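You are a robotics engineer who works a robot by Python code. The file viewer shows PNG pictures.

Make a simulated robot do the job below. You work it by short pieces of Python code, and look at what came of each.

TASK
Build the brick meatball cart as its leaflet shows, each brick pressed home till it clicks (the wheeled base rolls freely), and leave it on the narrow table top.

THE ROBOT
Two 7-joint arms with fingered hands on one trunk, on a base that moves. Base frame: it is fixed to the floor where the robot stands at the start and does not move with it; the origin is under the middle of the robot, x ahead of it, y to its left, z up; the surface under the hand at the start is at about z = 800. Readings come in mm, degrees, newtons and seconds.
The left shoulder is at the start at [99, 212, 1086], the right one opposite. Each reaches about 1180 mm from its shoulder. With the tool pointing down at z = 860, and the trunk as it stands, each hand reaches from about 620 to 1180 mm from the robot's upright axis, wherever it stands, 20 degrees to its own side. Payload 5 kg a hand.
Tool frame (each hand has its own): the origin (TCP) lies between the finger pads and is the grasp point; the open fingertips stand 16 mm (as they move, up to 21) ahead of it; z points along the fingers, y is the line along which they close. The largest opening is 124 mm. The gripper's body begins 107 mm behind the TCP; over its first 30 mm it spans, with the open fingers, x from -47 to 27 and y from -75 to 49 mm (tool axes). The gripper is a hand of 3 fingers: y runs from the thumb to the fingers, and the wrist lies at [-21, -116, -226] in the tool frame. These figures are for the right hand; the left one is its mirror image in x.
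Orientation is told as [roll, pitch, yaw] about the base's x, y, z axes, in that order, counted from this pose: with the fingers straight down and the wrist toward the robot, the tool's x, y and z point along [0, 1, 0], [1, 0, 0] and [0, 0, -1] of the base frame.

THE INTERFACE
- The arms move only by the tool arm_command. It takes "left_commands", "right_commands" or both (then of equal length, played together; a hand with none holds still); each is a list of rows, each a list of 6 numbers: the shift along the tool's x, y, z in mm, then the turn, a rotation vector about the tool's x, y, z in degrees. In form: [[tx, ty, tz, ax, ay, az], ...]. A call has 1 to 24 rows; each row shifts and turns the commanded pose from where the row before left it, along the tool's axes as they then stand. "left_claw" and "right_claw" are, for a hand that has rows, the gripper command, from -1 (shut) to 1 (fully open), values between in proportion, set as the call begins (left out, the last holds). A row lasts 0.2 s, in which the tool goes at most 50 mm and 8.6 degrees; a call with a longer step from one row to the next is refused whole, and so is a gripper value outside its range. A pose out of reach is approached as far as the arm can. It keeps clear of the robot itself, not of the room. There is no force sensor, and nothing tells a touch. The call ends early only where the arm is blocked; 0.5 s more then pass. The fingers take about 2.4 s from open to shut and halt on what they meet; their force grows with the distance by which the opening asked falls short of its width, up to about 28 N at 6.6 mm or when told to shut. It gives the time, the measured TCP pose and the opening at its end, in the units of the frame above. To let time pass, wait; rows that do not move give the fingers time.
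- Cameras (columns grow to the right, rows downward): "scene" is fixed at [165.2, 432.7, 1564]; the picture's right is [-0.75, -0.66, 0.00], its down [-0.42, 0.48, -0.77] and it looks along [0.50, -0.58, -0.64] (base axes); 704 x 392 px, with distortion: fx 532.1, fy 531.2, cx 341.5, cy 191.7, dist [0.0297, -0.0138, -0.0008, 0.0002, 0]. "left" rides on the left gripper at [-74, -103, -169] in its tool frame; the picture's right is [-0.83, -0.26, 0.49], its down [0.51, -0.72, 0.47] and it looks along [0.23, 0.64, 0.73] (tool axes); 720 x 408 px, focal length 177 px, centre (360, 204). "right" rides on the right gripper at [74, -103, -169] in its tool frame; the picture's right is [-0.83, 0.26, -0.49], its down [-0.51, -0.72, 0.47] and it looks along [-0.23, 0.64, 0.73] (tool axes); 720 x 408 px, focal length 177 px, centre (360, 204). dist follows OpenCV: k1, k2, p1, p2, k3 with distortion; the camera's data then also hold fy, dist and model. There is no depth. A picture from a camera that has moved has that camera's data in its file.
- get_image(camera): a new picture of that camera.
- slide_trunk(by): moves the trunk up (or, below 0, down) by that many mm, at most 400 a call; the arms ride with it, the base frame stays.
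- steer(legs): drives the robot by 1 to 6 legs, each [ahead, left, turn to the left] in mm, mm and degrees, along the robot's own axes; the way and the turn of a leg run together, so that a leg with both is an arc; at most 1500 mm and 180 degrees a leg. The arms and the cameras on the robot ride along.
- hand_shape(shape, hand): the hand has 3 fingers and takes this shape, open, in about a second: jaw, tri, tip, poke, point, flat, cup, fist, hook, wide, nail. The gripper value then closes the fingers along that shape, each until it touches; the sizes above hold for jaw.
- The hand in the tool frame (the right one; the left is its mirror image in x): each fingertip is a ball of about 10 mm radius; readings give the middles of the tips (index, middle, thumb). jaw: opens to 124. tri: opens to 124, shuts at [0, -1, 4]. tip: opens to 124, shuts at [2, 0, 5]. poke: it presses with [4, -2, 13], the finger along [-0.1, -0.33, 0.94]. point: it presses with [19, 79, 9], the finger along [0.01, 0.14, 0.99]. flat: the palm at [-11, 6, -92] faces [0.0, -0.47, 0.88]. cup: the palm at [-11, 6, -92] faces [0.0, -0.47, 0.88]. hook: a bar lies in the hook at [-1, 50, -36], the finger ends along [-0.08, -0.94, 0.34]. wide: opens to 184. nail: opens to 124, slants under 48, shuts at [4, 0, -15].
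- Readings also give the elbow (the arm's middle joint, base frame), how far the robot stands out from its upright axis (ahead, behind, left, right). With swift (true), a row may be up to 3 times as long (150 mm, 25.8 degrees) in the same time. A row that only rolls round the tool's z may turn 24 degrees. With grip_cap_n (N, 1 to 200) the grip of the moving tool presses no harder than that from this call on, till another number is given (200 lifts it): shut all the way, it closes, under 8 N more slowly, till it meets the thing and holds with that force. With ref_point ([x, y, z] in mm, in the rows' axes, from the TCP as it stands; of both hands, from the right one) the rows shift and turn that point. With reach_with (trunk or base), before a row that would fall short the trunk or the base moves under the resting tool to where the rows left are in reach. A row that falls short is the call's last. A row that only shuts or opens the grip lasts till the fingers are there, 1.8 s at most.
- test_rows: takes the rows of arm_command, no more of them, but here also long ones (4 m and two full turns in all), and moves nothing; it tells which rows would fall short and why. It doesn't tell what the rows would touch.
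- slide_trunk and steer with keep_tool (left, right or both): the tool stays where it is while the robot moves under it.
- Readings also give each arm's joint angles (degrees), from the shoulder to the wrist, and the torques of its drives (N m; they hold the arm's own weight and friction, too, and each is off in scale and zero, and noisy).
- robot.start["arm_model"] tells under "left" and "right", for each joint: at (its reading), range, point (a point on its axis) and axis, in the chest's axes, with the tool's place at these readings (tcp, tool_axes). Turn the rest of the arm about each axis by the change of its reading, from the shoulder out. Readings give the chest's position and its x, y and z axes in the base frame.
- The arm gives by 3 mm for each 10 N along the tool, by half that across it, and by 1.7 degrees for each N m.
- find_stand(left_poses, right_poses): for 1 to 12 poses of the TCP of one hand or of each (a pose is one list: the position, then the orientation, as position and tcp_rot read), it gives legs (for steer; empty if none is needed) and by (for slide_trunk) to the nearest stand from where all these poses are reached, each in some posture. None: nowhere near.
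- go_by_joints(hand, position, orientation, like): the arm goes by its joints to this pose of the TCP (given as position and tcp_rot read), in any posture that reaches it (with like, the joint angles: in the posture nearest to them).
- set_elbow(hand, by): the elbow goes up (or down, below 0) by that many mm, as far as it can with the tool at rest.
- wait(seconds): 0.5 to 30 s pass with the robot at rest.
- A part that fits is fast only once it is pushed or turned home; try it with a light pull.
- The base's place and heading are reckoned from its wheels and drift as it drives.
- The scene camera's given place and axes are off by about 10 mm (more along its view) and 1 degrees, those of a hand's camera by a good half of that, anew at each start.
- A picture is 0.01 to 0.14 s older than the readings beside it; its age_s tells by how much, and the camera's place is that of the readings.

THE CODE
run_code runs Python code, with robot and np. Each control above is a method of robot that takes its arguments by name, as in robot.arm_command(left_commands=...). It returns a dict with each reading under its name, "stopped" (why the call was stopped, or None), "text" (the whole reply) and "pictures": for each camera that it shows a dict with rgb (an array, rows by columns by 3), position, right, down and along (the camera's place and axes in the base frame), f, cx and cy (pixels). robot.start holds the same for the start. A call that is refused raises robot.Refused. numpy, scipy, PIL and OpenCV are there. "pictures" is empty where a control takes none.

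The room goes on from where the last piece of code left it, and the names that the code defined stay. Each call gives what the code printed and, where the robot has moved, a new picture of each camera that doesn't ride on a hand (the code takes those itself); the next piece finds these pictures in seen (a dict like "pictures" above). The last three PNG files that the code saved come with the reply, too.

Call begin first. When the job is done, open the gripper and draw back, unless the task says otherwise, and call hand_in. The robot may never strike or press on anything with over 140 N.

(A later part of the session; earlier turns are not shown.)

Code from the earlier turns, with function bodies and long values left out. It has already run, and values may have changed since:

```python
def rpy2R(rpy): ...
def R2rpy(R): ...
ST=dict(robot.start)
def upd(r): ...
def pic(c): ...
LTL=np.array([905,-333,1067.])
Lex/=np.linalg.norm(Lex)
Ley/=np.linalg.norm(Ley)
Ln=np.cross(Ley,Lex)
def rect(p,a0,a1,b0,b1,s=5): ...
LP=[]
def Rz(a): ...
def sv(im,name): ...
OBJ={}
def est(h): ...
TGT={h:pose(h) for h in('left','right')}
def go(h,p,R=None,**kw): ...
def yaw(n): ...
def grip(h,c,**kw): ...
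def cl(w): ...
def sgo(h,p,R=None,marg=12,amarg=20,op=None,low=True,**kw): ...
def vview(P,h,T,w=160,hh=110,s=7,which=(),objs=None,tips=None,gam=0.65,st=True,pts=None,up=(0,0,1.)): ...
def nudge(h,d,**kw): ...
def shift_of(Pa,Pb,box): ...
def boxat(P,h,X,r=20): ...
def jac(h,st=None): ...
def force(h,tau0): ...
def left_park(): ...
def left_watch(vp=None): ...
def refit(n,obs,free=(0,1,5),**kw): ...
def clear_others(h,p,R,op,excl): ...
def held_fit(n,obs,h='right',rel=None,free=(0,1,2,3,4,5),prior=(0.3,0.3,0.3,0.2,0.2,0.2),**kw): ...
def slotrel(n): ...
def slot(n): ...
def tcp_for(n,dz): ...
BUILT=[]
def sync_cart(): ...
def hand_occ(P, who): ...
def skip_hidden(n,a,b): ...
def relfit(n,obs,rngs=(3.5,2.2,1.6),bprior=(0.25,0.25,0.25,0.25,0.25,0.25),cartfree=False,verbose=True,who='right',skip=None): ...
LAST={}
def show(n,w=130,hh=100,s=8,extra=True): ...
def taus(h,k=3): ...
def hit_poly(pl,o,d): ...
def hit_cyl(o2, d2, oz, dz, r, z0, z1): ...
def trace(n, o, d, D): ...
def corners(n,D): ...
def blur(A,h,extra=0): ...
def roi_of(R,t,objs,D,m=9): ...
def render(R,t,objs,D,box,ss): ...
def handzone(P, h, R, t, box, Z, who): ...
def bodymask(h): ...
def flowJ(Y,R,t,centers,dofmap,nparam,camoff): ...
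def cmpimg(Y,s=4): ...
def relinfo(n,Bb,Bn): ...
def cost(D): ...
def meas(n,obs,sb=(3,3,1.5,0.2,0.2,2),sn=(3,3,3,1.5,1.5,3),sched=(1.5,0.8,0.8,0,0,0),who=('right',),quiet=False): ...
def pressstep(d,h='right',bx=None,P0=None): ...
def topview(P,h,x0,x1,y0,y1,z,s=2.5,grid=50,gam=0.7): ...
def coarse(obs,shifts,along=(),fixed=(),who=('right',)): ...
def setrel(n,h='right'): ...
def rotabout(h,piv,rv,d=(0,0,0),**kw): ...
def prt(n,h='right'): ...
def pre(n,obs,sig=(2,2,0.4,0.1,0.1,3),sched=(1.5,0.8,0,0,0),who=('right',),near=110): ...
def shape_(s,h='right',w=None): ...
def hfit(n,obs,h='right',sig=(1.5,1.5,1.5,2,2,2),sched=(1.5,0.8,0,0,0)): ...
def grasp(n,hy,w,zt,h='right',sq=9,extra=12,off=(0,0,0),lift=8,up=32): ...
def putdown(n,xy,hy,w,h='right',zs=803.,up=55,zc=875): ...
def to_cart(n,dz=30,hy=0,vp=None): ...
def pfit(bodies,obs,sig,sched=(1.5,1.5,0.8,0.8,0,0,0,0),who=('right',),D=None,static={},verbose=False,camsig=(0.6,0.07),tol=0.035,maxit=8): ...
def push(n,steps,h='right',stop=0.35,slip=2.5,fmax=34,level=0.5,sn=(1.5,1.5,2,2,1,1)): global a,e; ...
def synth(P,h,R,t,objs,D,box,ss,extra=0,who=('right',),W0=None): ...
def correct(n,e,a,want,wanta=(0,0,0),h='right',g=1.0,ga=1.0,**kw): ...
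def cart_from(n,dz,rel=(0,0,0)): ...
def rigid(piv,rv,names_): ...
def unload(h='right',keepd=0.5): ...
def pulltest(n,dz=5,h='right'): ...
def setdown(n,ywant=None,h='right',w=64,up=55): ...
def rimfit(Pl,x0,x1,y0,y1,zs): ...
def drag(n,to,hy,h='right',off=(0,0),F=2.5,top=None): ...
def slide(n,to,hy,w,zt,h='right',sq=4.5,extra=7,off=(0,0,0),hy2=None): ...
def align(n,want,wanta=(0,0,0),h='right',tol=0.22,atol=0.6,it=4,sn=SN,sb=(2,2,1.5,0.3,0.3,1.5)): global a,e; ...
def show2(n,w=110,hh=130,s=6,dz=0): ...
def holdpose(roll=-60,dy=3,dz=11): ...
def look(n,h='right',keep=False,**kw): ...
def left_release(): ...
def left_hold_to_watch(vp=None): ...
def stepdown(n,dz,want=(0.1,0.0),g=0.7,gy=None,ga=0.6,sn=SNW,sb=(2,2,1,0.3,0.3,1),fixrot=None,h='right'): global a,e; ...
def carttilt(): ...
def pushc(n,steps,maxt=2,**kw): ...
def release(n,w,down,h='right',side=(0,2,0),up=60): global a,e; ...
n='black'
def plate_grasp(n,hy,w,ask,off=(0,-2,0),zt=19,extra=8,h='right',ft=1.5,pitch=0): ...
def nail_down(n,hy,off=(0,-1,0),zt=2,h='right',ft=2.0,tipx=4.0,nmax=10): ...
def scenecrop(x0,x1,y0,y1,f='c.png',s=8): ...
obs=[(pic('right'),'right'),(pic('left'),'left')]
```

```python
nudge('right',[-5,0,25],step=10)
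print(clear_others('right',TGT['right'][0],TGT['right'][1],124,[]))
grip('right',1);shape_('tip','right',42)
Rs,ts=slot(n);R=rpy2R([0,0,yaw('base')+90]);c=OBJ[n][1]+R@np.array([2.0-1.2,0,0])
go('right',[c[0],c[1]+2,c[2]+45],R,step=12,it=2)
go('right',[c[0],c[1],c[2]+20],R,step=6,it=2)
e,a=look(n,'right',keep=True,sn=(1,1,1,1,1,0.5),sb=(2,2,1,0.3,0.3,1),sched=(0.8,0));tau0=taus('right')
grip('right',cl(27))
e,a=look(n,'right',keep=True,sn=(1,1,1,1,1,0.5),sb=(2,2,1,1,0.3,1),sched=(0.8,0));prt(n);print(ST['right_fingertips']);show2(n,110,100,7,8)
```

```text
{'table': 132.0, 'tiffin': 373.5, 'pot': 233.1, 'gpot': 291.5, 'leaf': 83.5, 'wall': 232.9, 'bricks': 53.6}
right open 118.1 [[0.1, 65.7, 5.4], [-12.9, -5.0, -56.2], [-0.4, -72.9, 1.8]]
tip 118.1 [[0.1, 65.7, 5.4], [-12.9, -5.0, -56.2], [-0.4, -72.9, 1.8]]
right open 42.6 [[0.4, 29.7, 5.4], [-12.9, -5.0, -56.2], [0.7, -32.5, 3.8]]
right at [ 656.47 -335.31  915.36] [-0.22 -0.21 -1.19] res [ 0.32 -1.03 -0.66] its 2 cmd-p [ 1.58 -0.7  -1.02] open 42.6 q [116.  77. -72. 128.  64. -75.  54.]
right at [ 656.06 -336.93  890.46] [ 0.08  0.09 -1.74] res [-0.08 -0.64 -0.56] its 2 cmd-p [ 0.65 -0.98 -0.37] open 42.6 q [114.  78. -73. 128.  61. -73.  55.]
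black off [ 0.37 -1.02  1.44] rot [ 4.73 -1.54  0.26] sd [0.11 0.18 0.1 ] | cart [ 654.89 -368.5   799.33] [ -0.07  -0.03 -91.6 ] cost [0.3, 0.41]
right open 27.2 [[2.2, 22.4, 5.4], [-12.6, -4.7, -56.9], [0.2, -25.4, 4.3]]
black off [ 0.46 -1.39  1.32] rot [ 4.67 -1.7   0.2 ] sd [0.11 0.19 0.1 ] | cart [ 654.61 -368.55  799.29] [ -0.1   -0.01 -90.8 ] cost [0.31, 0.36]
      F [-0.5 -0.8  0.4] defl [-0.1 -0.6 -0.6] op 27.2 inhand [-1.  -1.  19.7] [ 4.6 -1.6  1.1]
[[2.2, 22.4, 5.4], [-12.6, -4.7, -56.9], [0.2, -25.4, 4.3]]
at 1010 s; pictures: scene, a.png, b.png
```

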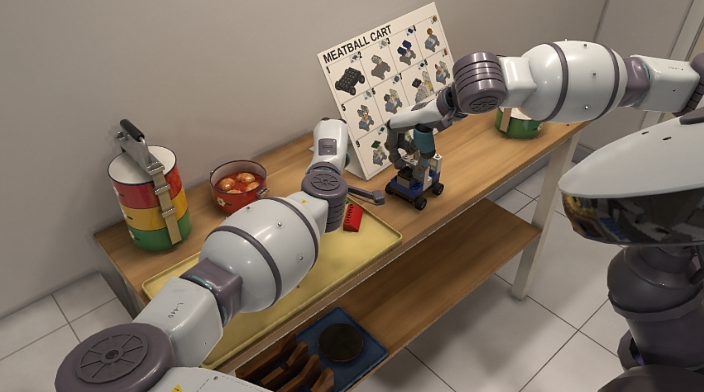

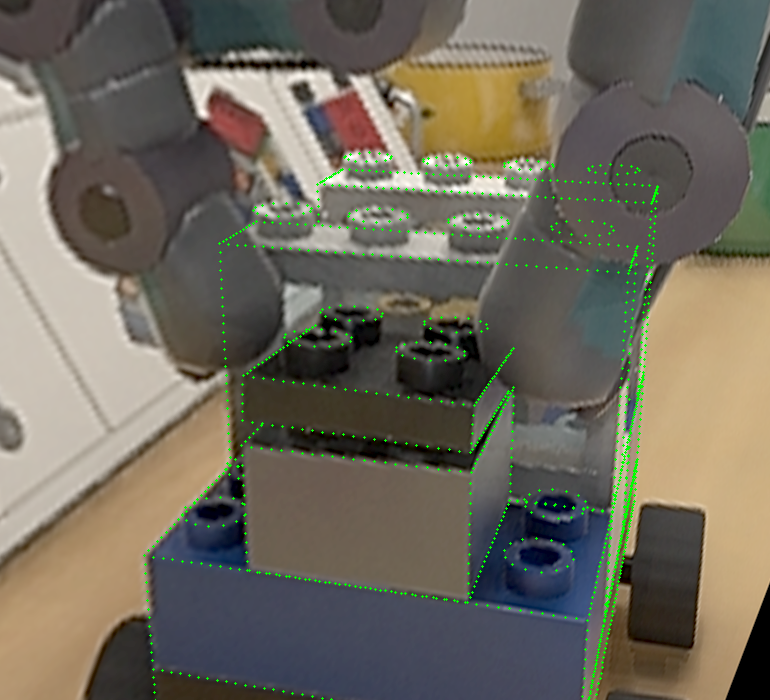

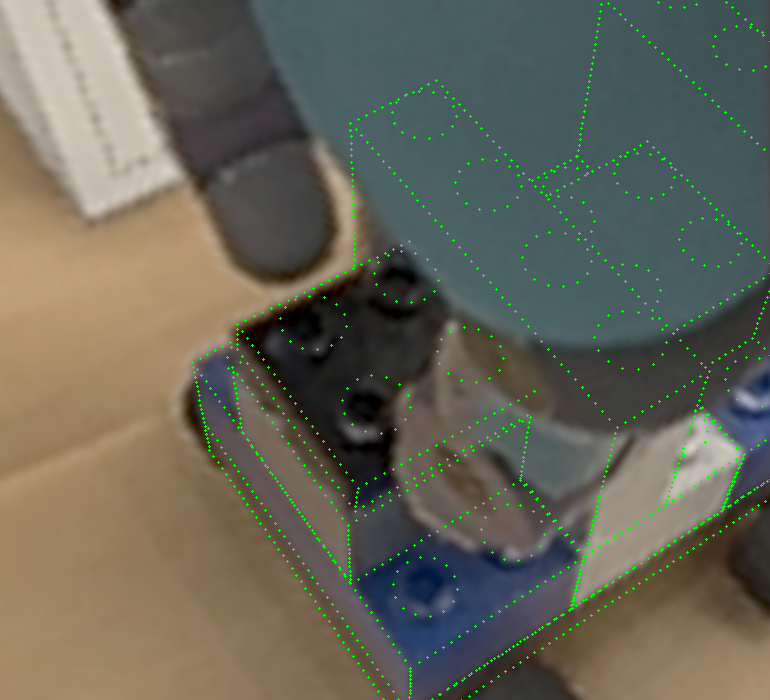

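```python
grip('right',cl(23.5))
def press(n,steps,h='right',fmax=20,stop=0.2,maxt=2,sn=(1,1,1.5,2,1,0.5),atol=1.0):
    global e,a
    for d in steps:
        nudge(h,[0,0,-d]);e,a=look(n,h,keep=True,sb=(2,2,1.5,1.5,0.3,1.5),sn=sn,sched=(1.2,0.8,0));prt(n,h)
        if carttilt()>maxt: return 'tilt'
        if e[2]<stop and np.abs(a[:2]).max()<atol: return 'down'
        if force(h,tau0)[2]>fmax: return 'force'
    return 'more'
print(press(n,[2.5,2,2,2,2,1.5],fmax=19));show2(n,110,100,7,8)
```

```text
right open 25.5 [[1.6, 22.4, 5.1], [-12.2, -5.2, -57.1], [-1.0, -22.4, 3.0]]
black off [ 0.55 -1.58  1.22] rot [ 4.69 -1.81  0.39] sd [0.11 0.19 0.11] | cart [ 654.39 -368.03  799.43] [ -0.12   0.06 -90.81] cost [0.35, 0.38]
      F [ 0.7 -0.7  2.7] defl [-0.1  0.2  0.6] op 25.6 inhand [-1.1 -1.  18.1] [ 4.7 -1.7  1.2]
black off [ 0.54 -1.44  1.21] rot [ 4.06 -2.27  0.34] sd [0.12 0.18 0.11] | cart [ 654.13 -367.38  798.95] [ -0.14   0.07 -90.8 ] cost [0.35, 0.38]
      F [-0.4 -0.1  7.1] defl [-1.1  1.   1.6] op 22.4 inhand [-1.2 -0.4 17.9] [ 4.1 -2.1  1.2]
black off [ 0.51 -0.82  1.41] rot [ 4.05 -2.16  0.42] sd [0.11 0.17 0.11] | cart [ 654.24 -367.72  798.73] [ -0.13   0.07 -90.79] cost [0.35, 0.4]
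      F [-1.1 -0.2  7.4] defl [-0.4 -0.   2.5] op 25.6 inhand [-0.2 -0.9 16.7] [ 4.1 -2.1  1.3]
black off [ 0.49 -0.82  1.41] rot [ 3.94 -2.4   0.48] sd [0.12 0.18 0.1 ] | cart [ 654.14 -367.44  798.75] [ -0.15   0.09 -90.82] cost [0.33, 0.39]
      F [ 0.4 -0.1  5.4] defl [-0.7  0.1  2.3] op 27.2 inhand [-0.1 -0.7 14.4] [ 3.9 -2.3  1.3]
black off [ 0.63 -0.93  1.38] rot [ 3.84 -2.61  0.54] sd [0.12 0.18 0.1 ] | cart [ 654.06 -366.98  798.75] [ -0.12   0.07 -90.84] cost [0.32, 0.39]
      F [-0.4  0.1  4. ] defl [-0.8  0.2  0.5] op 22.7 inhand [-0.1 -0.6 10.7] [ 3.9 -2.6  1.3]
black off [ 0.53 -0.18  1.54] rot [ 3.83 -1.89  0.18] sd [0.12 0.17 0.1 ] | cart [ 654.39 -367.25  798.93] [ -0.4    0.05 -90.83] cost [0.31, 0.39]
      F [-2.2 -0.1  4.4] defl [-0.3  0.4  1.2] op 24.5 inhand [ 0.6 -0.1  9.5] [ 3.8 -1.5  1. ]
more
at 1016 s; pictures: scene, a.png, b.png
```

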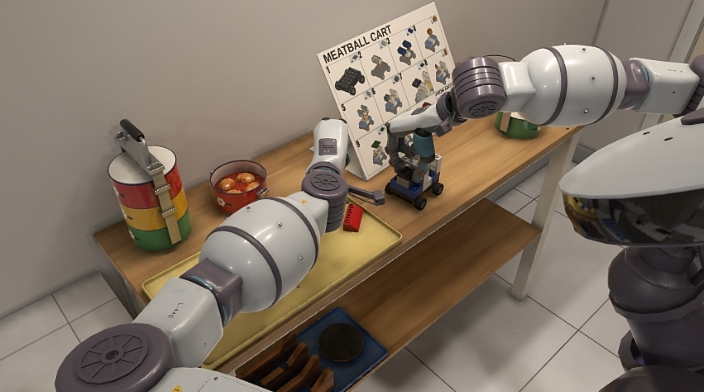

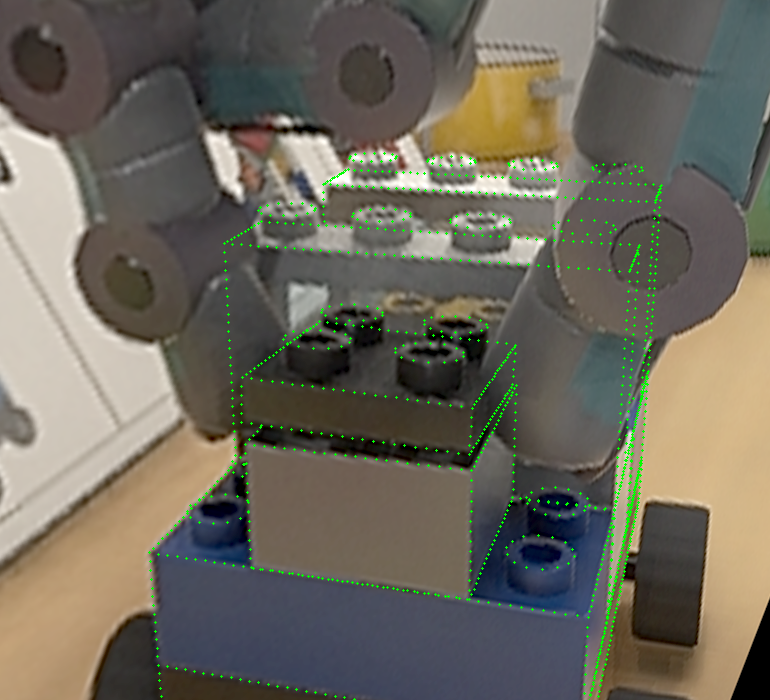

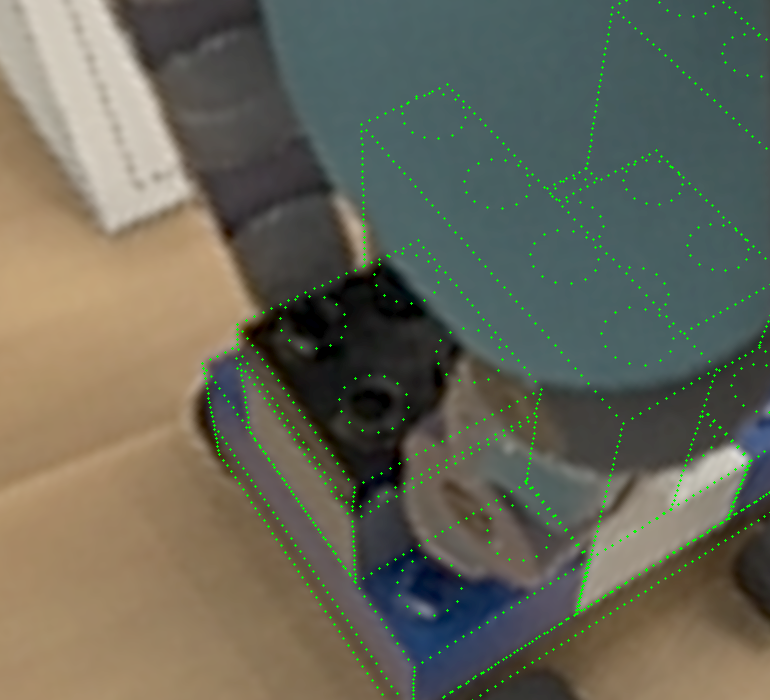

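```python
unload();grip('right',cl(38))
p,R,P=est('right');tgt=OBJ[n][1]+R@np.array([1.2,0.3,0])+[0,0,11.6];nudge('right',tgt-p,step=3)
grip('right',cl(21))
e,a=look(n,'right',keep=True,sn=(1,1,1,1,1,0.5),sb=(2,2,1,1,0.3,1),sched=(0.8,0));tau0=taus('right');prt(n);print(ST['right_fingertips'])
print(press(n,[2.5,2,2,2],fmax=19));show2(n,110,100,7,8)
```

```text
right open 36.0 [[0.6, 28.2, 5.5], [-12.4, -4.2, -57.1], [-1.0, -30.0, 3.8]]
right open 24.7 [[1.9, 22.2, 4.9], [-11.9, -2.8, -72.0], [-0.3, -24.0, 3.5]]
black off [ 0.21 -0.17  0.47] rot [ 4.14 -1.31 -0.4 ] sd [0.13 0.19 0.14] | cart [ 654.99 -368.89  799.3 ] [ -0.08   0.12 -89.79] cost [0.33, 0.4]
      F [-0. -0. -0.] defl [-0.5 -1.9 -0.4] op 24.7 inhand [-3.1 -0.7 11. ] [ 4.2 -1.2  1.4]
[[1.9, 22.2, 4.9], [-11.9, -2.8, -72.0], [-0.3, -24.0, 3.5]]
black off [ 0.38 -0.19  1.39] rot [ 4.23 -1.21  0.26] sd [0.12 0.18 0.1 ] | cart [ 654.47 -368.82  799.33] [ -0.03   0.06 -90.45] cost [0.29, 0.39]
      F [-1.3  0.1  4.9] defl [-0.2 -1.4  1.6] op 25.1 inhand [-2.8 -0.9  9.3] [ 4.2 -1.2  1.4]
black off [ 0.68 -1.17  1.08] rot [ 4.22 -1.39  0.16] sd [0.12 0.19 0.11] | cart [ 654.41 -367.84  799.26] [ -0.05   0.08 -90.46] cost [0.29, 0.35]
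      F [-2.8  0.1  5.8] defl [ 0.5 -0.6  2.8] op 25.1 inhand [-3.9 -0.7  9.3] [ 4.2 -1.3  1.3]
black off [ 0.55 -1.07  0.73] rot [ 2.12 -0.99  0.12] sd [0.12 0.19 0.1 ] | cart [ 654.08 -367.59  798.85] [ -0.1    0.15 -90.47] cost [0.29, 0.41]
      F [-4.4  0.2  9.2] defl [-0.2 -0.1  3.7] op 25.1 inhand [-4.  -1.1  8.9] [ 2.2 -0.8  1.3]
black off [ 0.65 -1.56 -0.22] rot [-1.43 -0.93  0.09] sd [0.12 0.17 0.09] | cart [ 654.14 -367.15  799.  ] [ -0.06   0.13 -90.51] cost [0.3, 0.4]
      F [-3.1  0.5  9.4] defl [0.1 0.3 4.9] op 25.3 inhand [-4.5 -0.9  8.6] [-1.4 -0.8  1.3]
more
at 1024 s; pictures: scene, a.png, b.png
```

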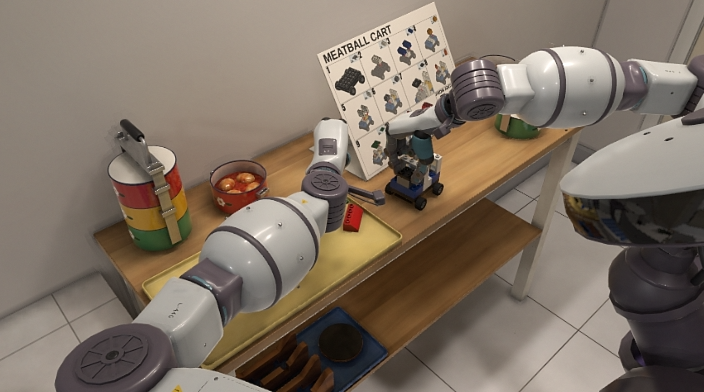

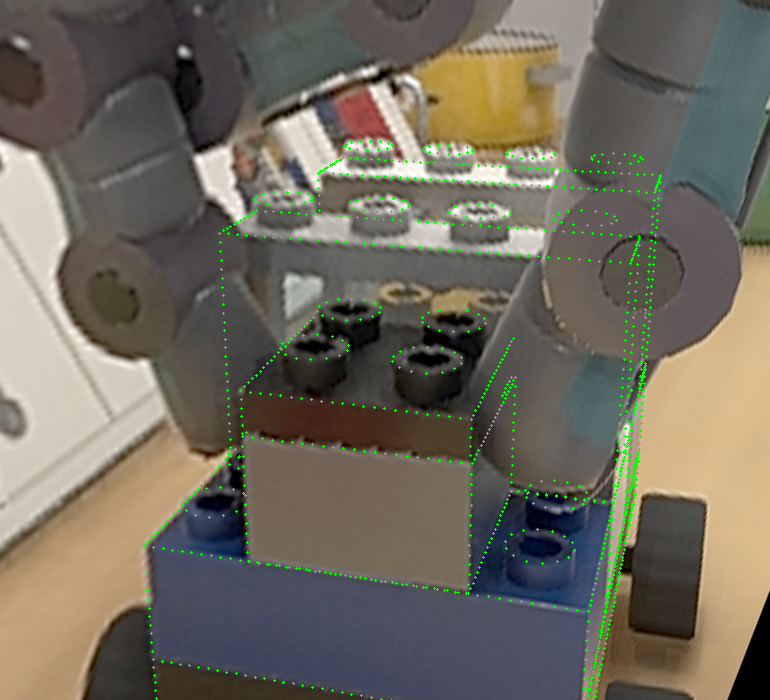

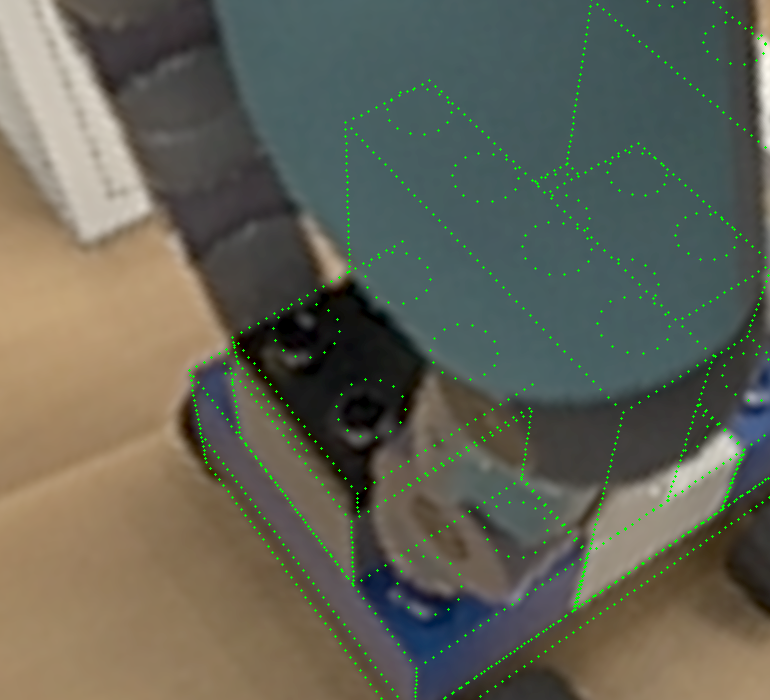

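```python
unload();release(n,32,0);show2(n,70,60,11,3)
```

```text
right open 31.9 [[1.9, 25.9, 5.2], [-12.5, -5.4, -57.7], [0.7, -27.3, 4.1]]
right open 42.9 [[0.5, 31.3, 4.8], [-12.3, -4.7, -57.4], [0.2, -33.2, 4.2]]
black off [ 0.19 -0.5   0.27] rot [-1.13 -0.44  0.22] sd [0.1  0.17 0.09] | cart [ 654.1  -367.41  798.88] [ -0.07   0.02 -90.51] cost [0.4, 0.45]
at 1031 s; pictures: scene, a.png, b.png
```

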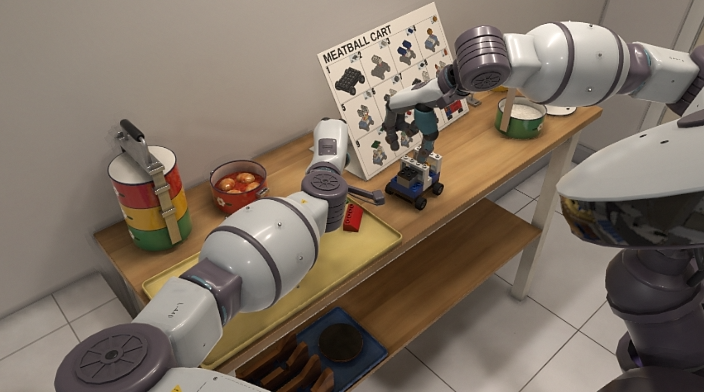

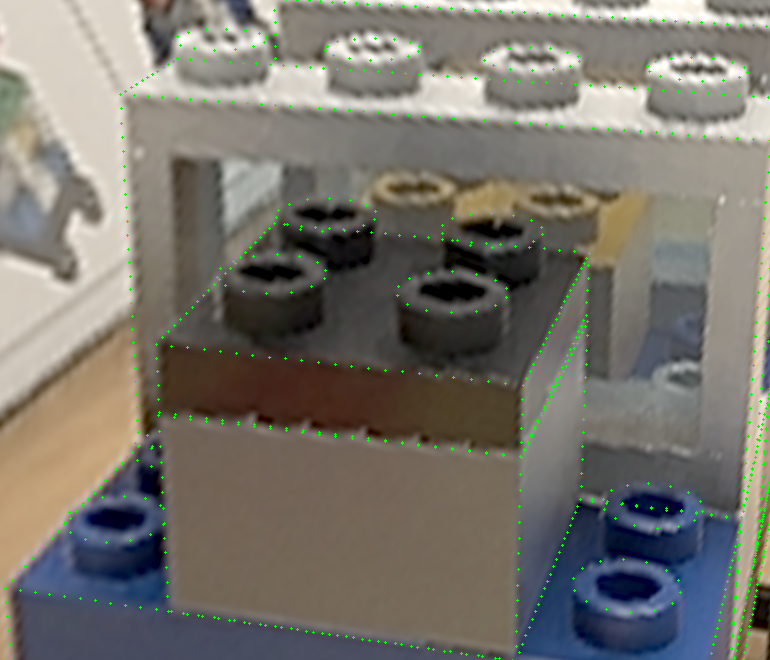

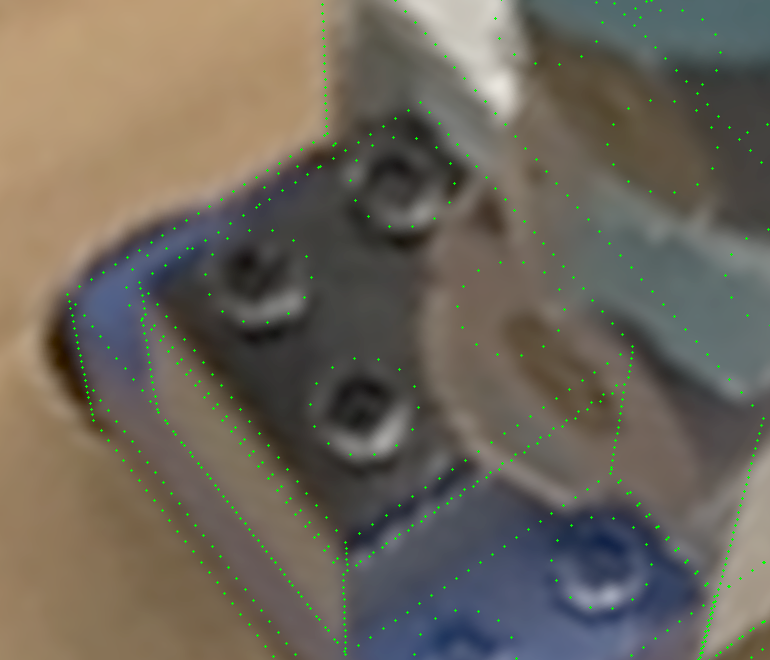

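```python
R=rpy2R([0,0,yaw('base')+90]);Rs,ts=slot(n);c=ts+R@np.array([-2.5-0.8,0.3,0])
go('right',[c[0],c[1]+2,c[2]+38],R,step=12,it=1,quiet=True)
go('right',[c[0],c[1],c[2]+12.5],R,step=6,it=2)
grip('right',cl(33));grip('right',cl(21))
e,a=look(n,'right',keep=True,sn=(0.3,0.3,1,1,1,0.5),sb=(2,2,1,1,0.3,1),sched=(0.8,0));tau0=taus('right');prt(n);print(ST['right_fingertips'])
print(press(n,[2.5,2,2,2,1.5],fmax=15,stop=-2,sn=(0.3,0.3,1,1,1,0.5)));show2(n,110,100,7,8)
```

```text
right at [ 654.62 -339.95  880.75] [-0.13  0.02 -0.41] res [-0.12 -1.21 -1.04] its 2 cmd-p [ 0.24 -0.97 -0.83] open 42.9 q [114.  78. -74. 129.  61. -72.  54.]
right open 32.1 [[2.4, 26.0, 4.7], [-12.4, -5.7, -57.2], [-0.1, -27.4, 4.1]]
right open 24.7 [[2.4, 22.2, 4.6], [-12.7, -3.5, -70.5], [1.0, -24.1, 3.6]]
black off [ 0.01 -0.12  0.38] rot [-1.29 -0.28 -0.41] sd [0.11 0.16 0.09] | cart [ 654.79 -367.73  799.03] [ -0.06   0.03 -89.13] cost [0.3, 0.43]
      F [-0. -0. -0.] defl [-0.1 -0.9 -1.1] op 24.7 inhand [ 3.9 -0.9 10.8] [-1.1 -0.1  0.8]
[[2.4, 22.2, 4.6], [-12.7, -3.5, -70.5], [1.0, -24.1, 3.6]]
black off [ 0.41 -1.01  0.07] rot [-1.74 -0.69 -0.17] sd [0.11 0.16 0.09] | cart [ 654.22 -366.77  799.24] [ -0.05   0.03 -89.29] cost [0.32, 0.41]
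      F [3.  0.6 1.7] defl [-0.8  0.9  0.8] op 25.0 inhand [ 2.8 -0.2 10.4] [-1.6 -0.4  1. ]
black off [ 0.11 -0.65  0.12] rot [-1.37 -0.26 -0.08] sd [0.12 0.16 0.1 ] | cart [ 654.4  -367.11  799.21] [ -0.09   0.03 -89.25] cost [0.29, 0.37]
      F [2.9 1.2 3.5] defl [-0.5  0.4  2. ] op 25.0 inhand [ 3.1 -0.5  9.5] [-1.2  0.1  1. ]
black off [ 0.35 -1.21 -0.1 ] rot [-1.64 -0.06 -0.12] sd [0.12 0.16 0.09] | cart [ 654.2  -366.54  799.13] [ -0.08   0.05 -89.25] cost [0.34, 0.39]
      F [2.9 0.7 6.8] defl [-0.5  0.7  3.1] op 26.1 inhand [ 3.  -0.1  9.1] [-1.4  0.3  1.1]
black off [ 0.11 -0.23 -0.08] rot [-0.67 -0.02 -0.3 ] sd [0.12 0.17 0.09] | cart [ 654.4  -367.45  798.83] [ -0.13   0.06 -89.22] cost [0.29, 0.4]
      F [0.8 1.1 8.4] defl [-0.5  0.1  4.6] op 25.6 inhand [ 3.5 -0.2  8.9] [-0.4  0.4  0.9]
black off [ 0.08 -0.3  -0.11] rot [-0.46  0.16 -0.29] sd [0.11 0.16 0.09] | cart [ 654.44 -367.22  798.8 ] [ -0.13   0.09 -89.2 ] cost [0.33, 0.41]
      F [ 1.9  0.9 10.9] defl [-0.6 -0.   5.9] op 25.6 inhand [ 3.6 -0.1  8.6] [-0.2  0.6  0.9]
more
at 1042 s; pictures: scene, a.png, b.png
```

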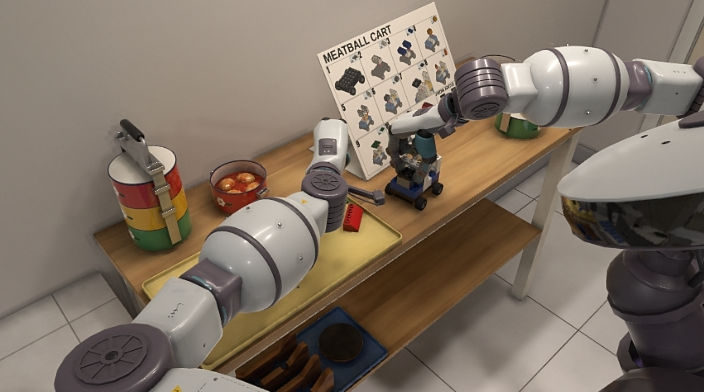

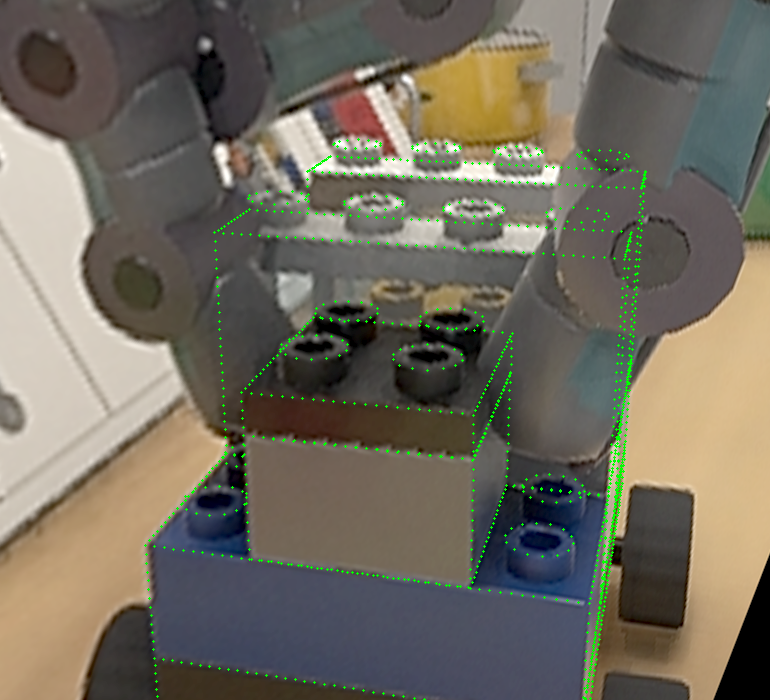

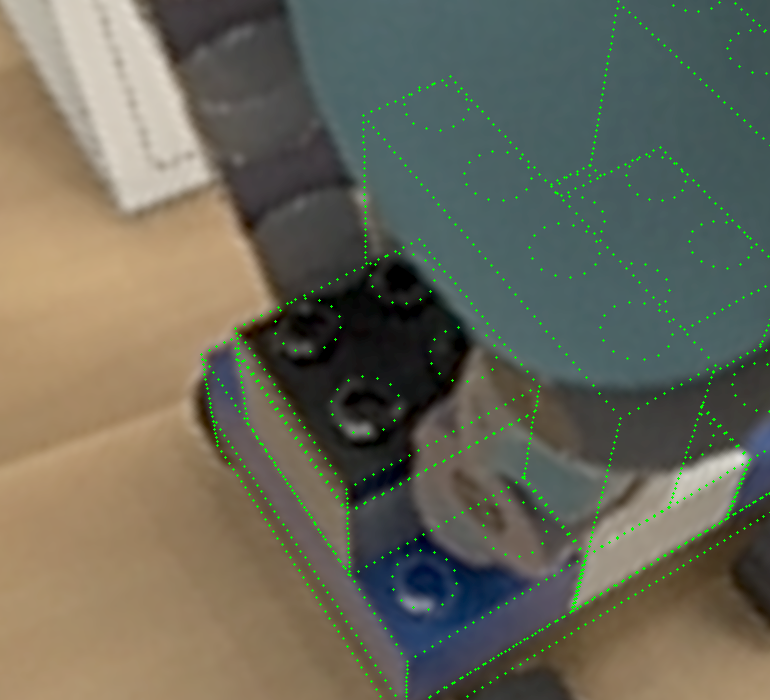

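```python
print(press(n,[1.5,1.5],fmax=15,stop=-2,sn=(0.3,0.3,1,1,1,0.5)))
unload();release(n,32,0);show2(n,70,60,11,3)
```

```text
black off [ 0.43 -1.13 -0.44] rot [-1.29  0.06 -0.29] sd [0.12 0.16 0.1 ] | cart [ 654.17 -366.43  799.22] [ -0.08  -0.   -89.28] cost [0.32, 0.41]
      F [-1.4  0.8 15. ] defl [-0.2  0.6  7.6] op 25.6 inhand [ 3.  -0.2  8.4] [-1.1  0.5  0.9]
force
right open 32.1 [[2.1, 25.2, 4.7], [-12.7, -3.5, -70.5], [0.1, -27.2, 3.6]]
right open 44.6 [[0.7, 32.2, 5.0], [-12.9, -4.9, -56.6], [0.2, -33.7, 4.2]]
black off [ 0.16 -0.64 -0.22] rot [-0.37  0.28  0.08] sd [0.1  0.17 0.09] | cart [ 654.53 -366.75  798.6 ] [  0.02  -0.05 -89.31] cost [0.39, 0.4]
at 1050 s; pictures: scene, a.png, b.png
```

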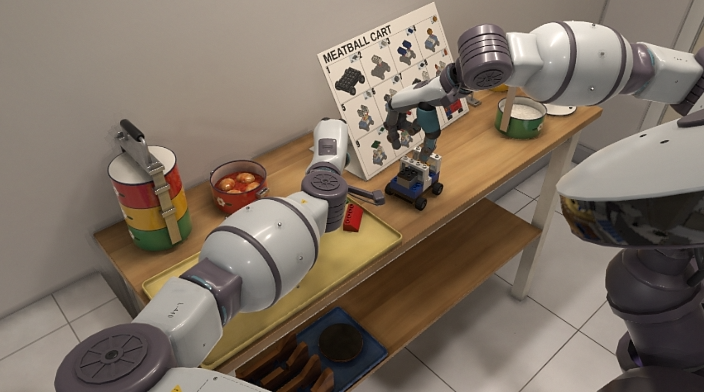

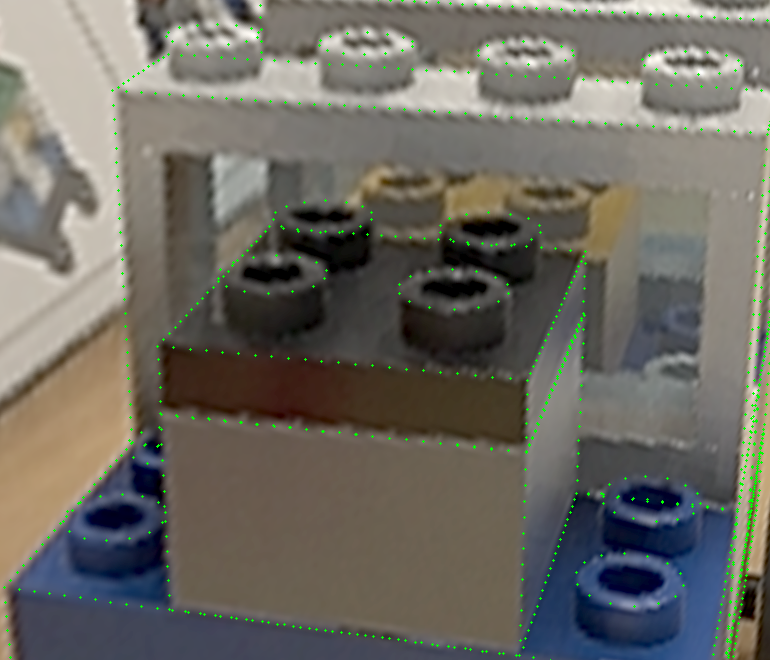

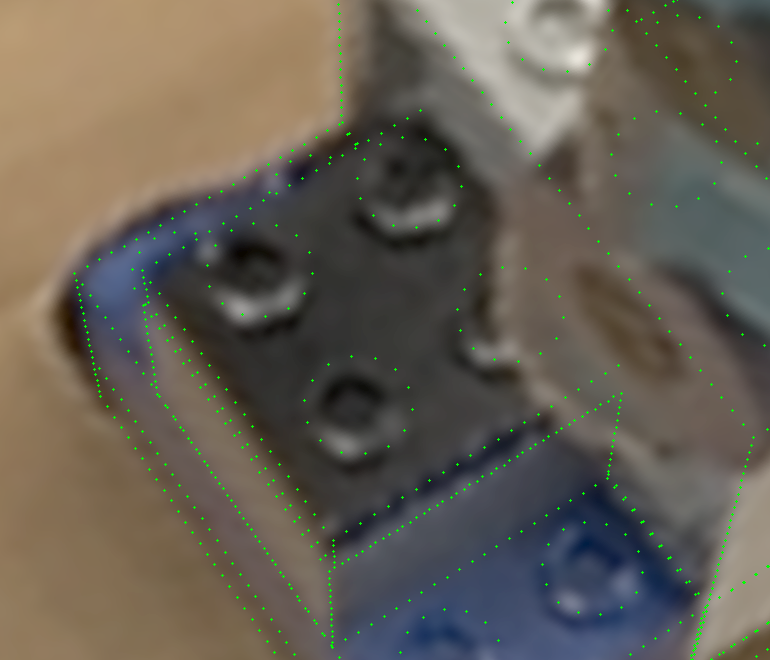

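```python
BUILT.append(n)
import os;print([f for f in os.listdir('.') if f.endswith('png')])
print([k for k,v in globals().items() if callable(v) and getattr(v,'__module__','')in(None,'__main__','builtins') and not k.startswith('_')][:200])
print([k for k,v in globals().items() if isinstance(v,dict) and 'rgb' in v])
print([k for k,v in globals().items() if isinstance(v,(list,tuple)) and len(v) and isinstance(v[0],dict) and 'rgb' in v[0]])
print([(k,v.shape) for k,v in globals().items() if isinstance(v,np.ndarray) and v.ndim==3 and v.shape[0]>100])
```

```text
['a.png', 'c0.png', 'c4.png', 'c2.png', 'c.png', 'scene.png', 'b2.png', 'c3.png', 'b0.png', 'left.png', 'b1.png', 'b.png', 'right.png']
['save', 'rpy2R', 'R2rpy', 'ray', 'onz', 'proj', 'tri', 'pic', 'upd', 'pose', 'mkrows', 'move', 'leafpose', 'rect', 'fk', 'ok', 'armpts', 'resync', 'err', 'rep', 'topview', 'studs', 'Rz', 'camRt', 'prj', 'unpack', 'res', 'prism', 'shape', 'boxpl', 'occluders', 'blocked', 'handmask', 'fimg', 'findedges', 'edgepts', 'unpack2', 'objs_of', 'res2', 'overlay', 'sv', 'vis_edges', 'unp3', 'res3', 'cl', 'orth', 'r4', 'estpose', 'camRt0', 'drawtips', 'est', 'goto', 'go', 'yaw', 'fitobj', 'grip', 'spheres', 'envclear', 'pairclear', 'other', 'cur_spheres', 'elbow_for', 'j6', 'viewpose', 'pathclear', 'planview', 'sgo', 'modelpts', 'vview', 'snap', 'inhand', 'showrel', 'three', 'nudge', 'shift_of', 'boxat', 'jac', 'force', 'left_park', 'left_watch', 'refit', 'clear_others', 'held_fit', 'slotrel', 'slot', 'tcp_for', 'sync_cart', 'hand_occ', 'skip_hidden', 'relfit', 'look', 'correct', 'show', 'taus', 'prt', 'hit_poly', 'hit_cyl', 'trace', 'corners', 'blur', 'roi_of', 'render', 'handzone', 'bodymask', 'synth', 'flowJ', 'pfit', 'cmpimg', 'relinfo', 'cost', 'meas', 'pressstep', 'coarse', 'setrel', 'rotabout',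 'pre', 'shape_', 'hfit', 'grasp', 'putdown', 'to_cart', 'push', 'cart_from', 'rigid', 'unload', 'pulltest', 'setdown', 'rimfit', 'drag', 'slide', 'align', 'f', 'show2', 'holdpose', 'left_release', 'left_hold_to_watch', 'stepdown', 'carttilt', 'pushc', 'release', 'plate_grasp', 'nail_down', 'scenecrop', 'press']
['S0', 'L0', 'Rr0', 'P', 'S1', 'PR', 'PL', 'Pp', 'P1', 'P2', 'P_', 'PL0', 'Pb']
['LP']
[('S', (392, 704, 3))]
at 1050 s; pictures: none, as the robot has not moved
```

View /tmp/c3.png

```text
The path /tmp/c3.png does not exist. Please provide a valid path.
```

```python
loc=[]
for i,P_ in enumerate(LP):
    d=np.array(P_['position'])-LTL;loc.append((d@Lex,d@Ley,d@Ln));print(i,np.round(loc[-1]))
loc=np.array(loc)
def leafmosaic(a0,a1,b0,b1,s):
    aa,bb=np.meshgrid(np.arange(a0,a1,1/s),np.arange(b0,b1,1/s));out=np.zeros(aa.shape+(3,),np.uint8);best=np.full(aa.shape,1e9)
    for P_,l in zip(LP,loc):
        im=rect(P_,a0,a1,b0,b1,s);d=np.sqrt((aa-l[0])**2+(bb-l[1])**2+0.3*l[2]**2);m=d<best;out[m]=im[m];best[m]=d[m]
    return out
sv(leafmosaic(0,430,0,310,2.6),'a.png')
```

```text
0 [127.  96. 177.]
1 [196.  75. 146.]
2 [287.  77. 144.]
3 [191. 152. 139.]
4 [ 94. 156. 145.]
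5 [ -2. 156. 145.]
6 [ -9. 235. 141.]
7 [ 86. 232. 146.]
8 [183. 233. 139.]
9 [228. 215. 127.]
10 [226. 140. 128.]
at 1050 s; pictures: a.png
```

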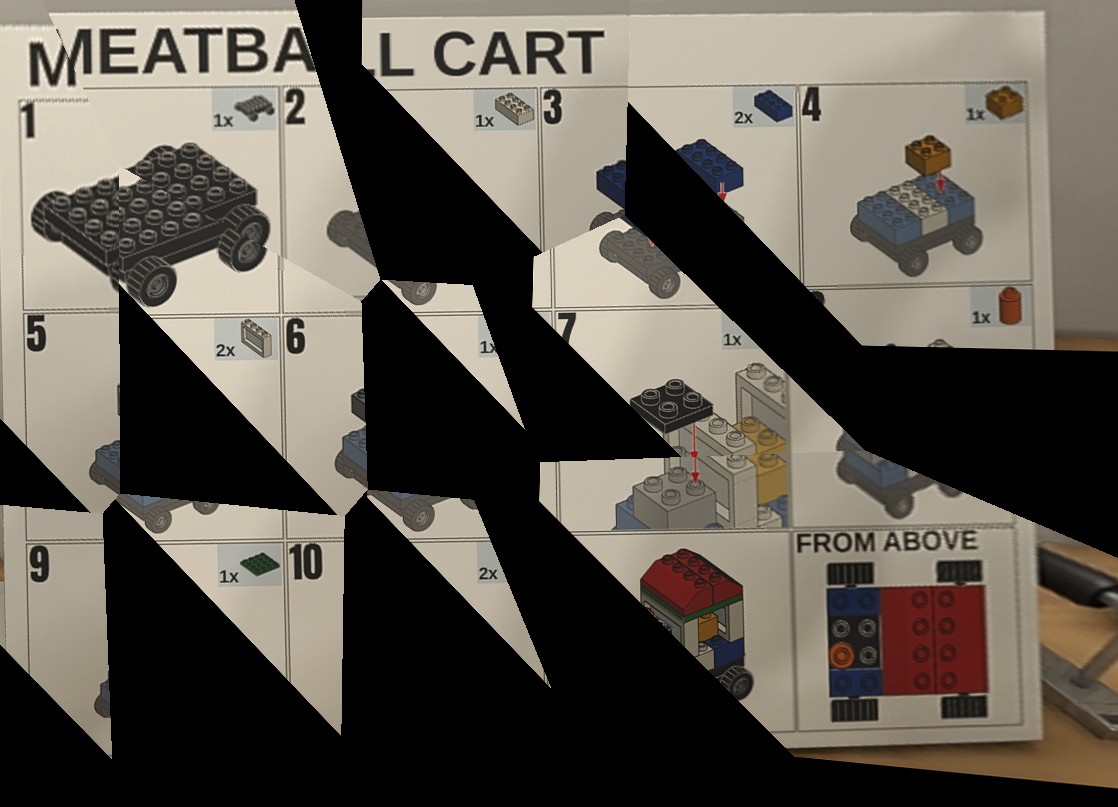

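```python
left_park();n='orange'
sgo('right',TGT['right'][0]+[0,0,20],it=0,quiet=True)
sgo('right',[770,-130,905],[0,0,0],it=0,quiet=True,claw=cl(28));upd(robot.wait(seconds=0.5));P1=pic('right')
sgo('right',[805,-40,872],[0,0,0],it=0);upd(robot.wait(seconds=0.5));P2=pic('right')
OBJ[n]=(Rz(0),np.array([813,-36,803.]))
pre(n,[(P1,'right'),(P2,'right')],sig=(3,3,0.3,0.1,0.1,0.01),sched=(2.5,1.5,0.8,0,0));pre('redA',[(P1,'right'),(P2,'right')])
sv(topview(P1,'right',740,880,-170,10,812,s=5,grid=20),'a.png');sv(vview(P2,'right',OBJ[n][1]+[0,0,10],100,100,7,[n,'redA']),'b.png');sv(vview(P1,'right',OBJ[n][1]+[0,0,10],100,100,7,[n,'redA']),'c.png')
```

```text
left at [ 699.23  430.98 1006.87] [ -0.34 -15.36 -19.95] res [-0.77  0.98 -3.13] its 0 cmd-p [0. 0. 0.] open 7.1 q [148.  88. -99. 116.  87. -49.  12.]
right at [801.9  -38.39 871.08] [-0.09  0.18  0.05] res [-3.1   1.61 -0.92] its 0 cmd-p [0. 0. 0.] open 25.8 q [118.  35. -79. 106.  51. -85.  69.]
orange [813.76 -36.24 803.06] [ 0. -0.  0.] [0.43, 0.39]
redA [816.46 -98.58 803.09] [-0.01 -0.   75.83] [0.28, 0.22]
at 1061 s; pictures: scene, a.png, b.png, c.png
```

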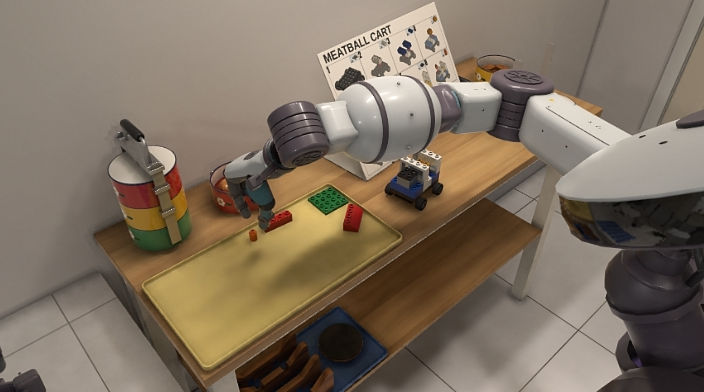

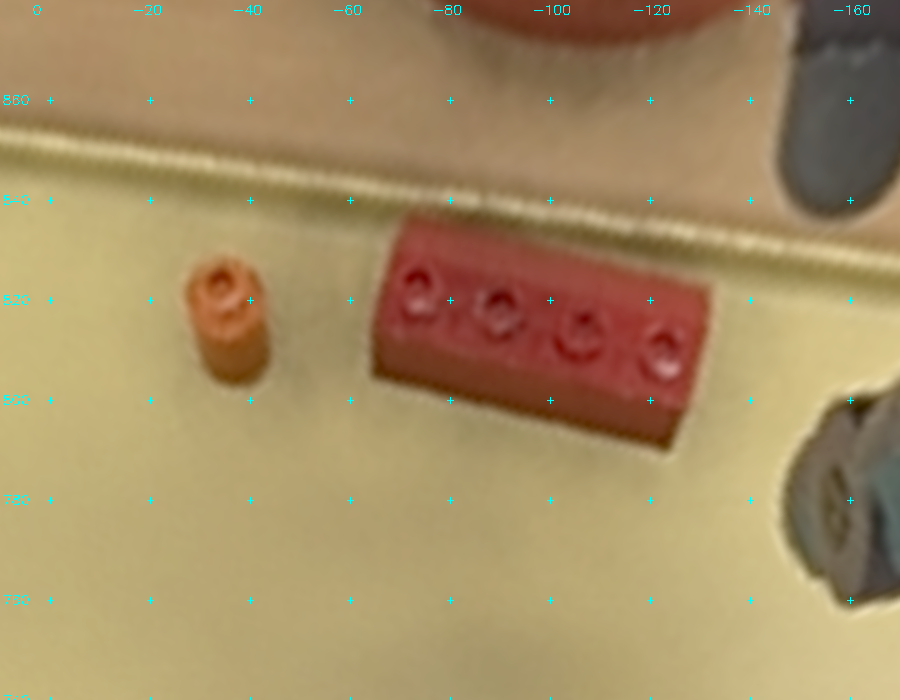

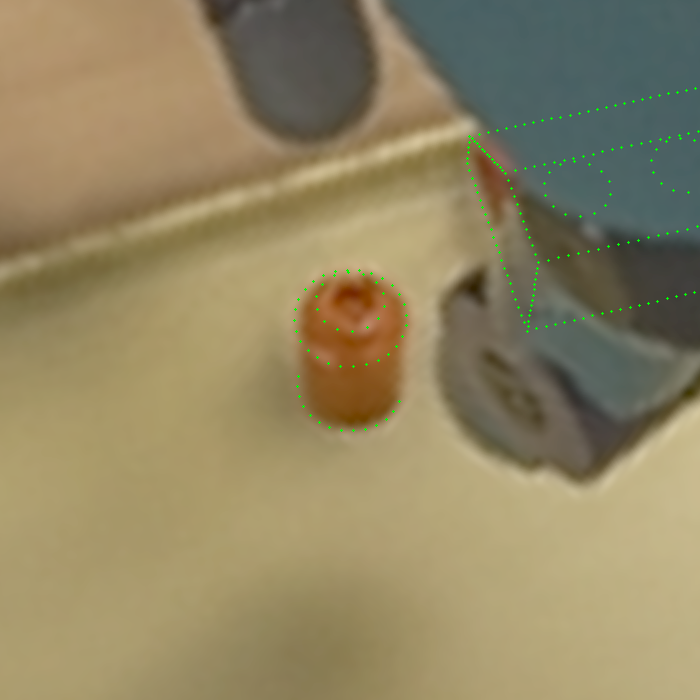

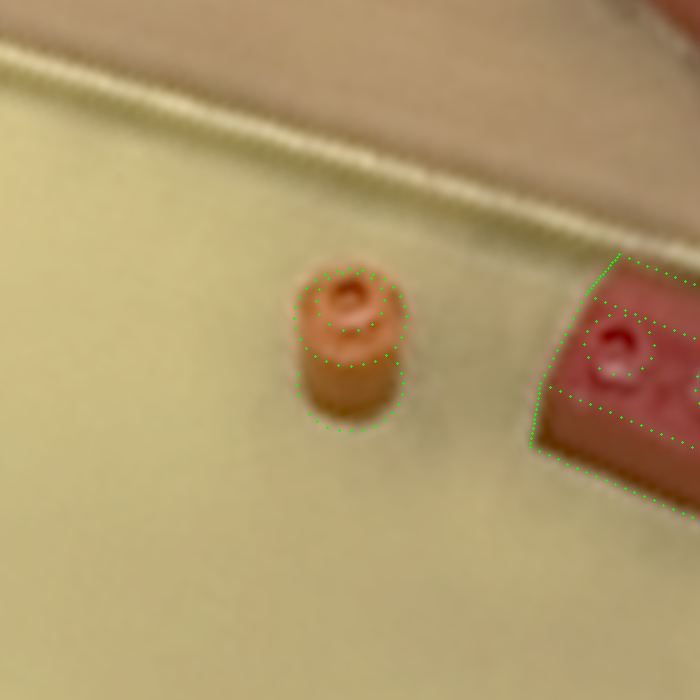

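```python
P=grasp(n,0,16,22.3,sq=7,extra=9,off=(0,-1.5,0),lift=0)
nudge('right',[0,0,8]);upd(robot.wait(seconds=1));P=pic('right');hfit(n,[(P,'right')],sig=(1.5,1.5,1.5,4,4,0.01));print(ST['right_opening'],ST['right_fingertips'])
sv(vview(P,'right',OBJ[n][1]+[0,0,10],80,80,9,[n]),'b.png');scenecrop(215,305,185,265,s=9)
```

```text
right at [813.43 -39.09 826.65] [ 0.29 -0.32  0.11] res [-0.33 -1.35  1.28] its 3 cmd-p [ 1.   -1.06  2.3 ] open 23.9 q [116.  35. -81. 105.  48. -81.  70.]
right open 16.9 [[2.8, 16.3, 5.1], [-12.5, -3.9, -68.6], [1.0, -17.7, 3.5]]
right open 12.6 [[3.0, 14.1, 4.3], [-13.3, -2.9, -71.2], [-0.1, -16.2, 3.5]]
   in hand: t [ 2.59 -0.09 23.51] rot [-0.27  0.31 -0.12]
orange [815.08 -34.73 810.42] [ 0.57  0.3  -0.01] [0.43]
   in hand: t [ 3.68  0.35 23.6 ] rot [ 0.29  0.66 -0.12]
11.5 [[3.1, 13.3, 4.4], [-13.3, -2.9, -71.2], [1.2, -15.1, 2.6]]
at 1073 s; pictures: scene, b.png, c.png
```

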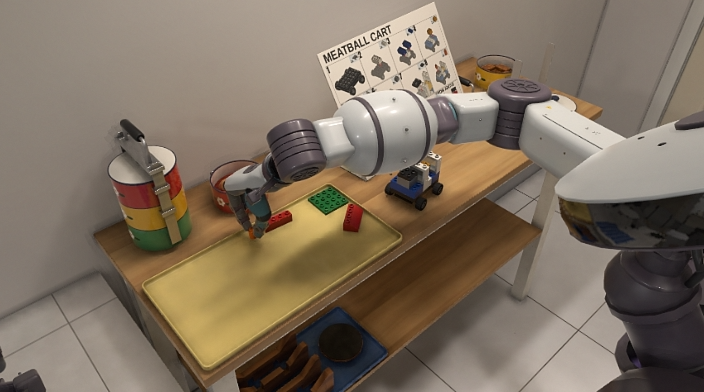

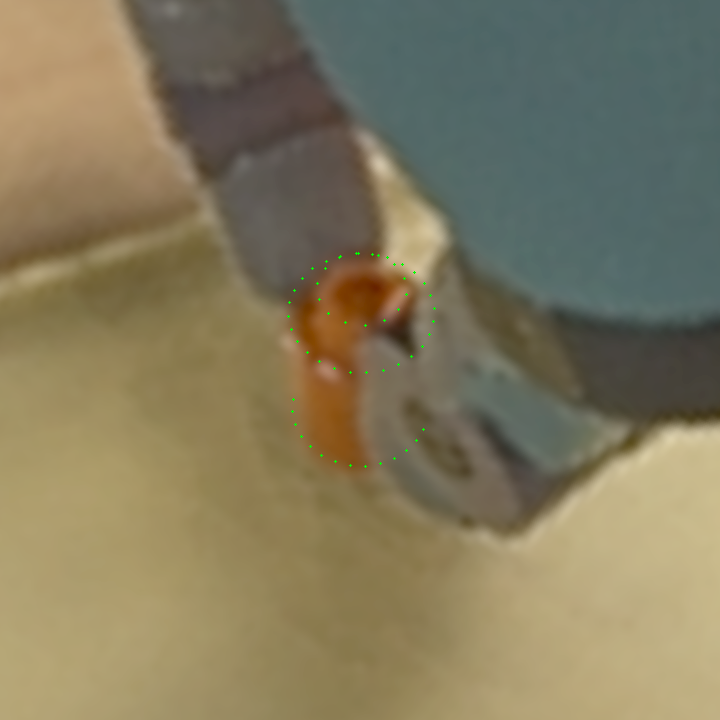

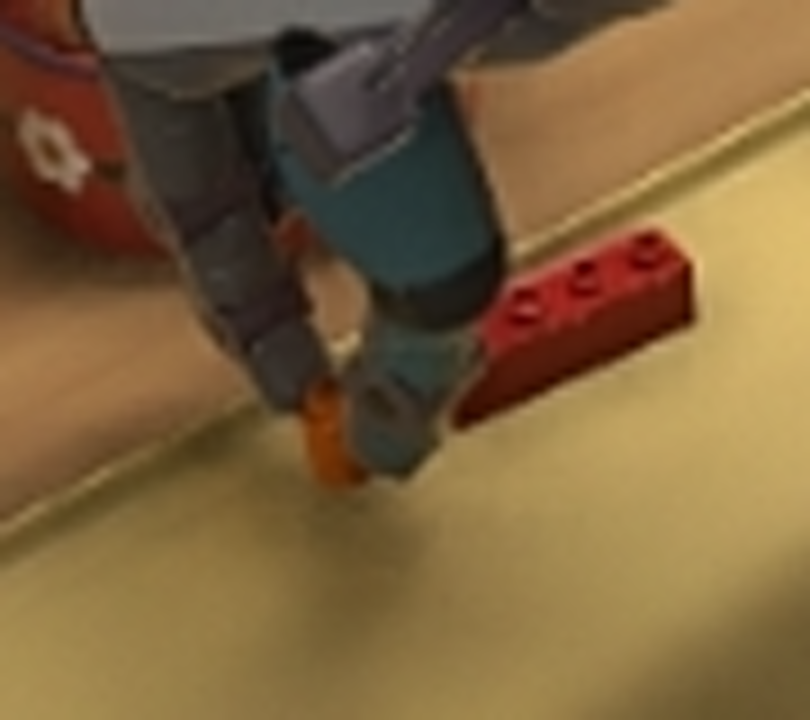

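```python
for i in range(2):
    upd(robot.wait(seconds=1.5));P=pic('right');hfit(n,[(P,'right')],sig=(1.5,1.5,1.5,4,4,0.01));print(ST['right_opening'],ST['right_fingertips'])
sv(vview(P,'right',OBJ[n][1]+[0,0,10],80,80,9,[n]),'b.png')
```

```text
orange [815.11 -34.06 810.19] [ 1.08 -0.7  -0.02] [0.36]
   in hand: t [ 4.35  0.38 23.83] rot [ 0.81 -0.33 -0.11]
13.0 [[3.1, 13.3, 4.4], [-13.3, -2.9, -71.2], [1.2, -15.1, 2.6]]
orange [814.88 -33.15 809.78] [-0.05 -2.61  0.02] [0.49]
   in hand: t [ 5.26  0.14 24.25] rot [-0.33 -2.24 -0.07]
13.1 [[3.1, 13.3, 4.4], [-13.3, -2.9, -71.2], [1.2, -15.1, 2.6]]
at 1076 s; pictures: scene, b.png
```

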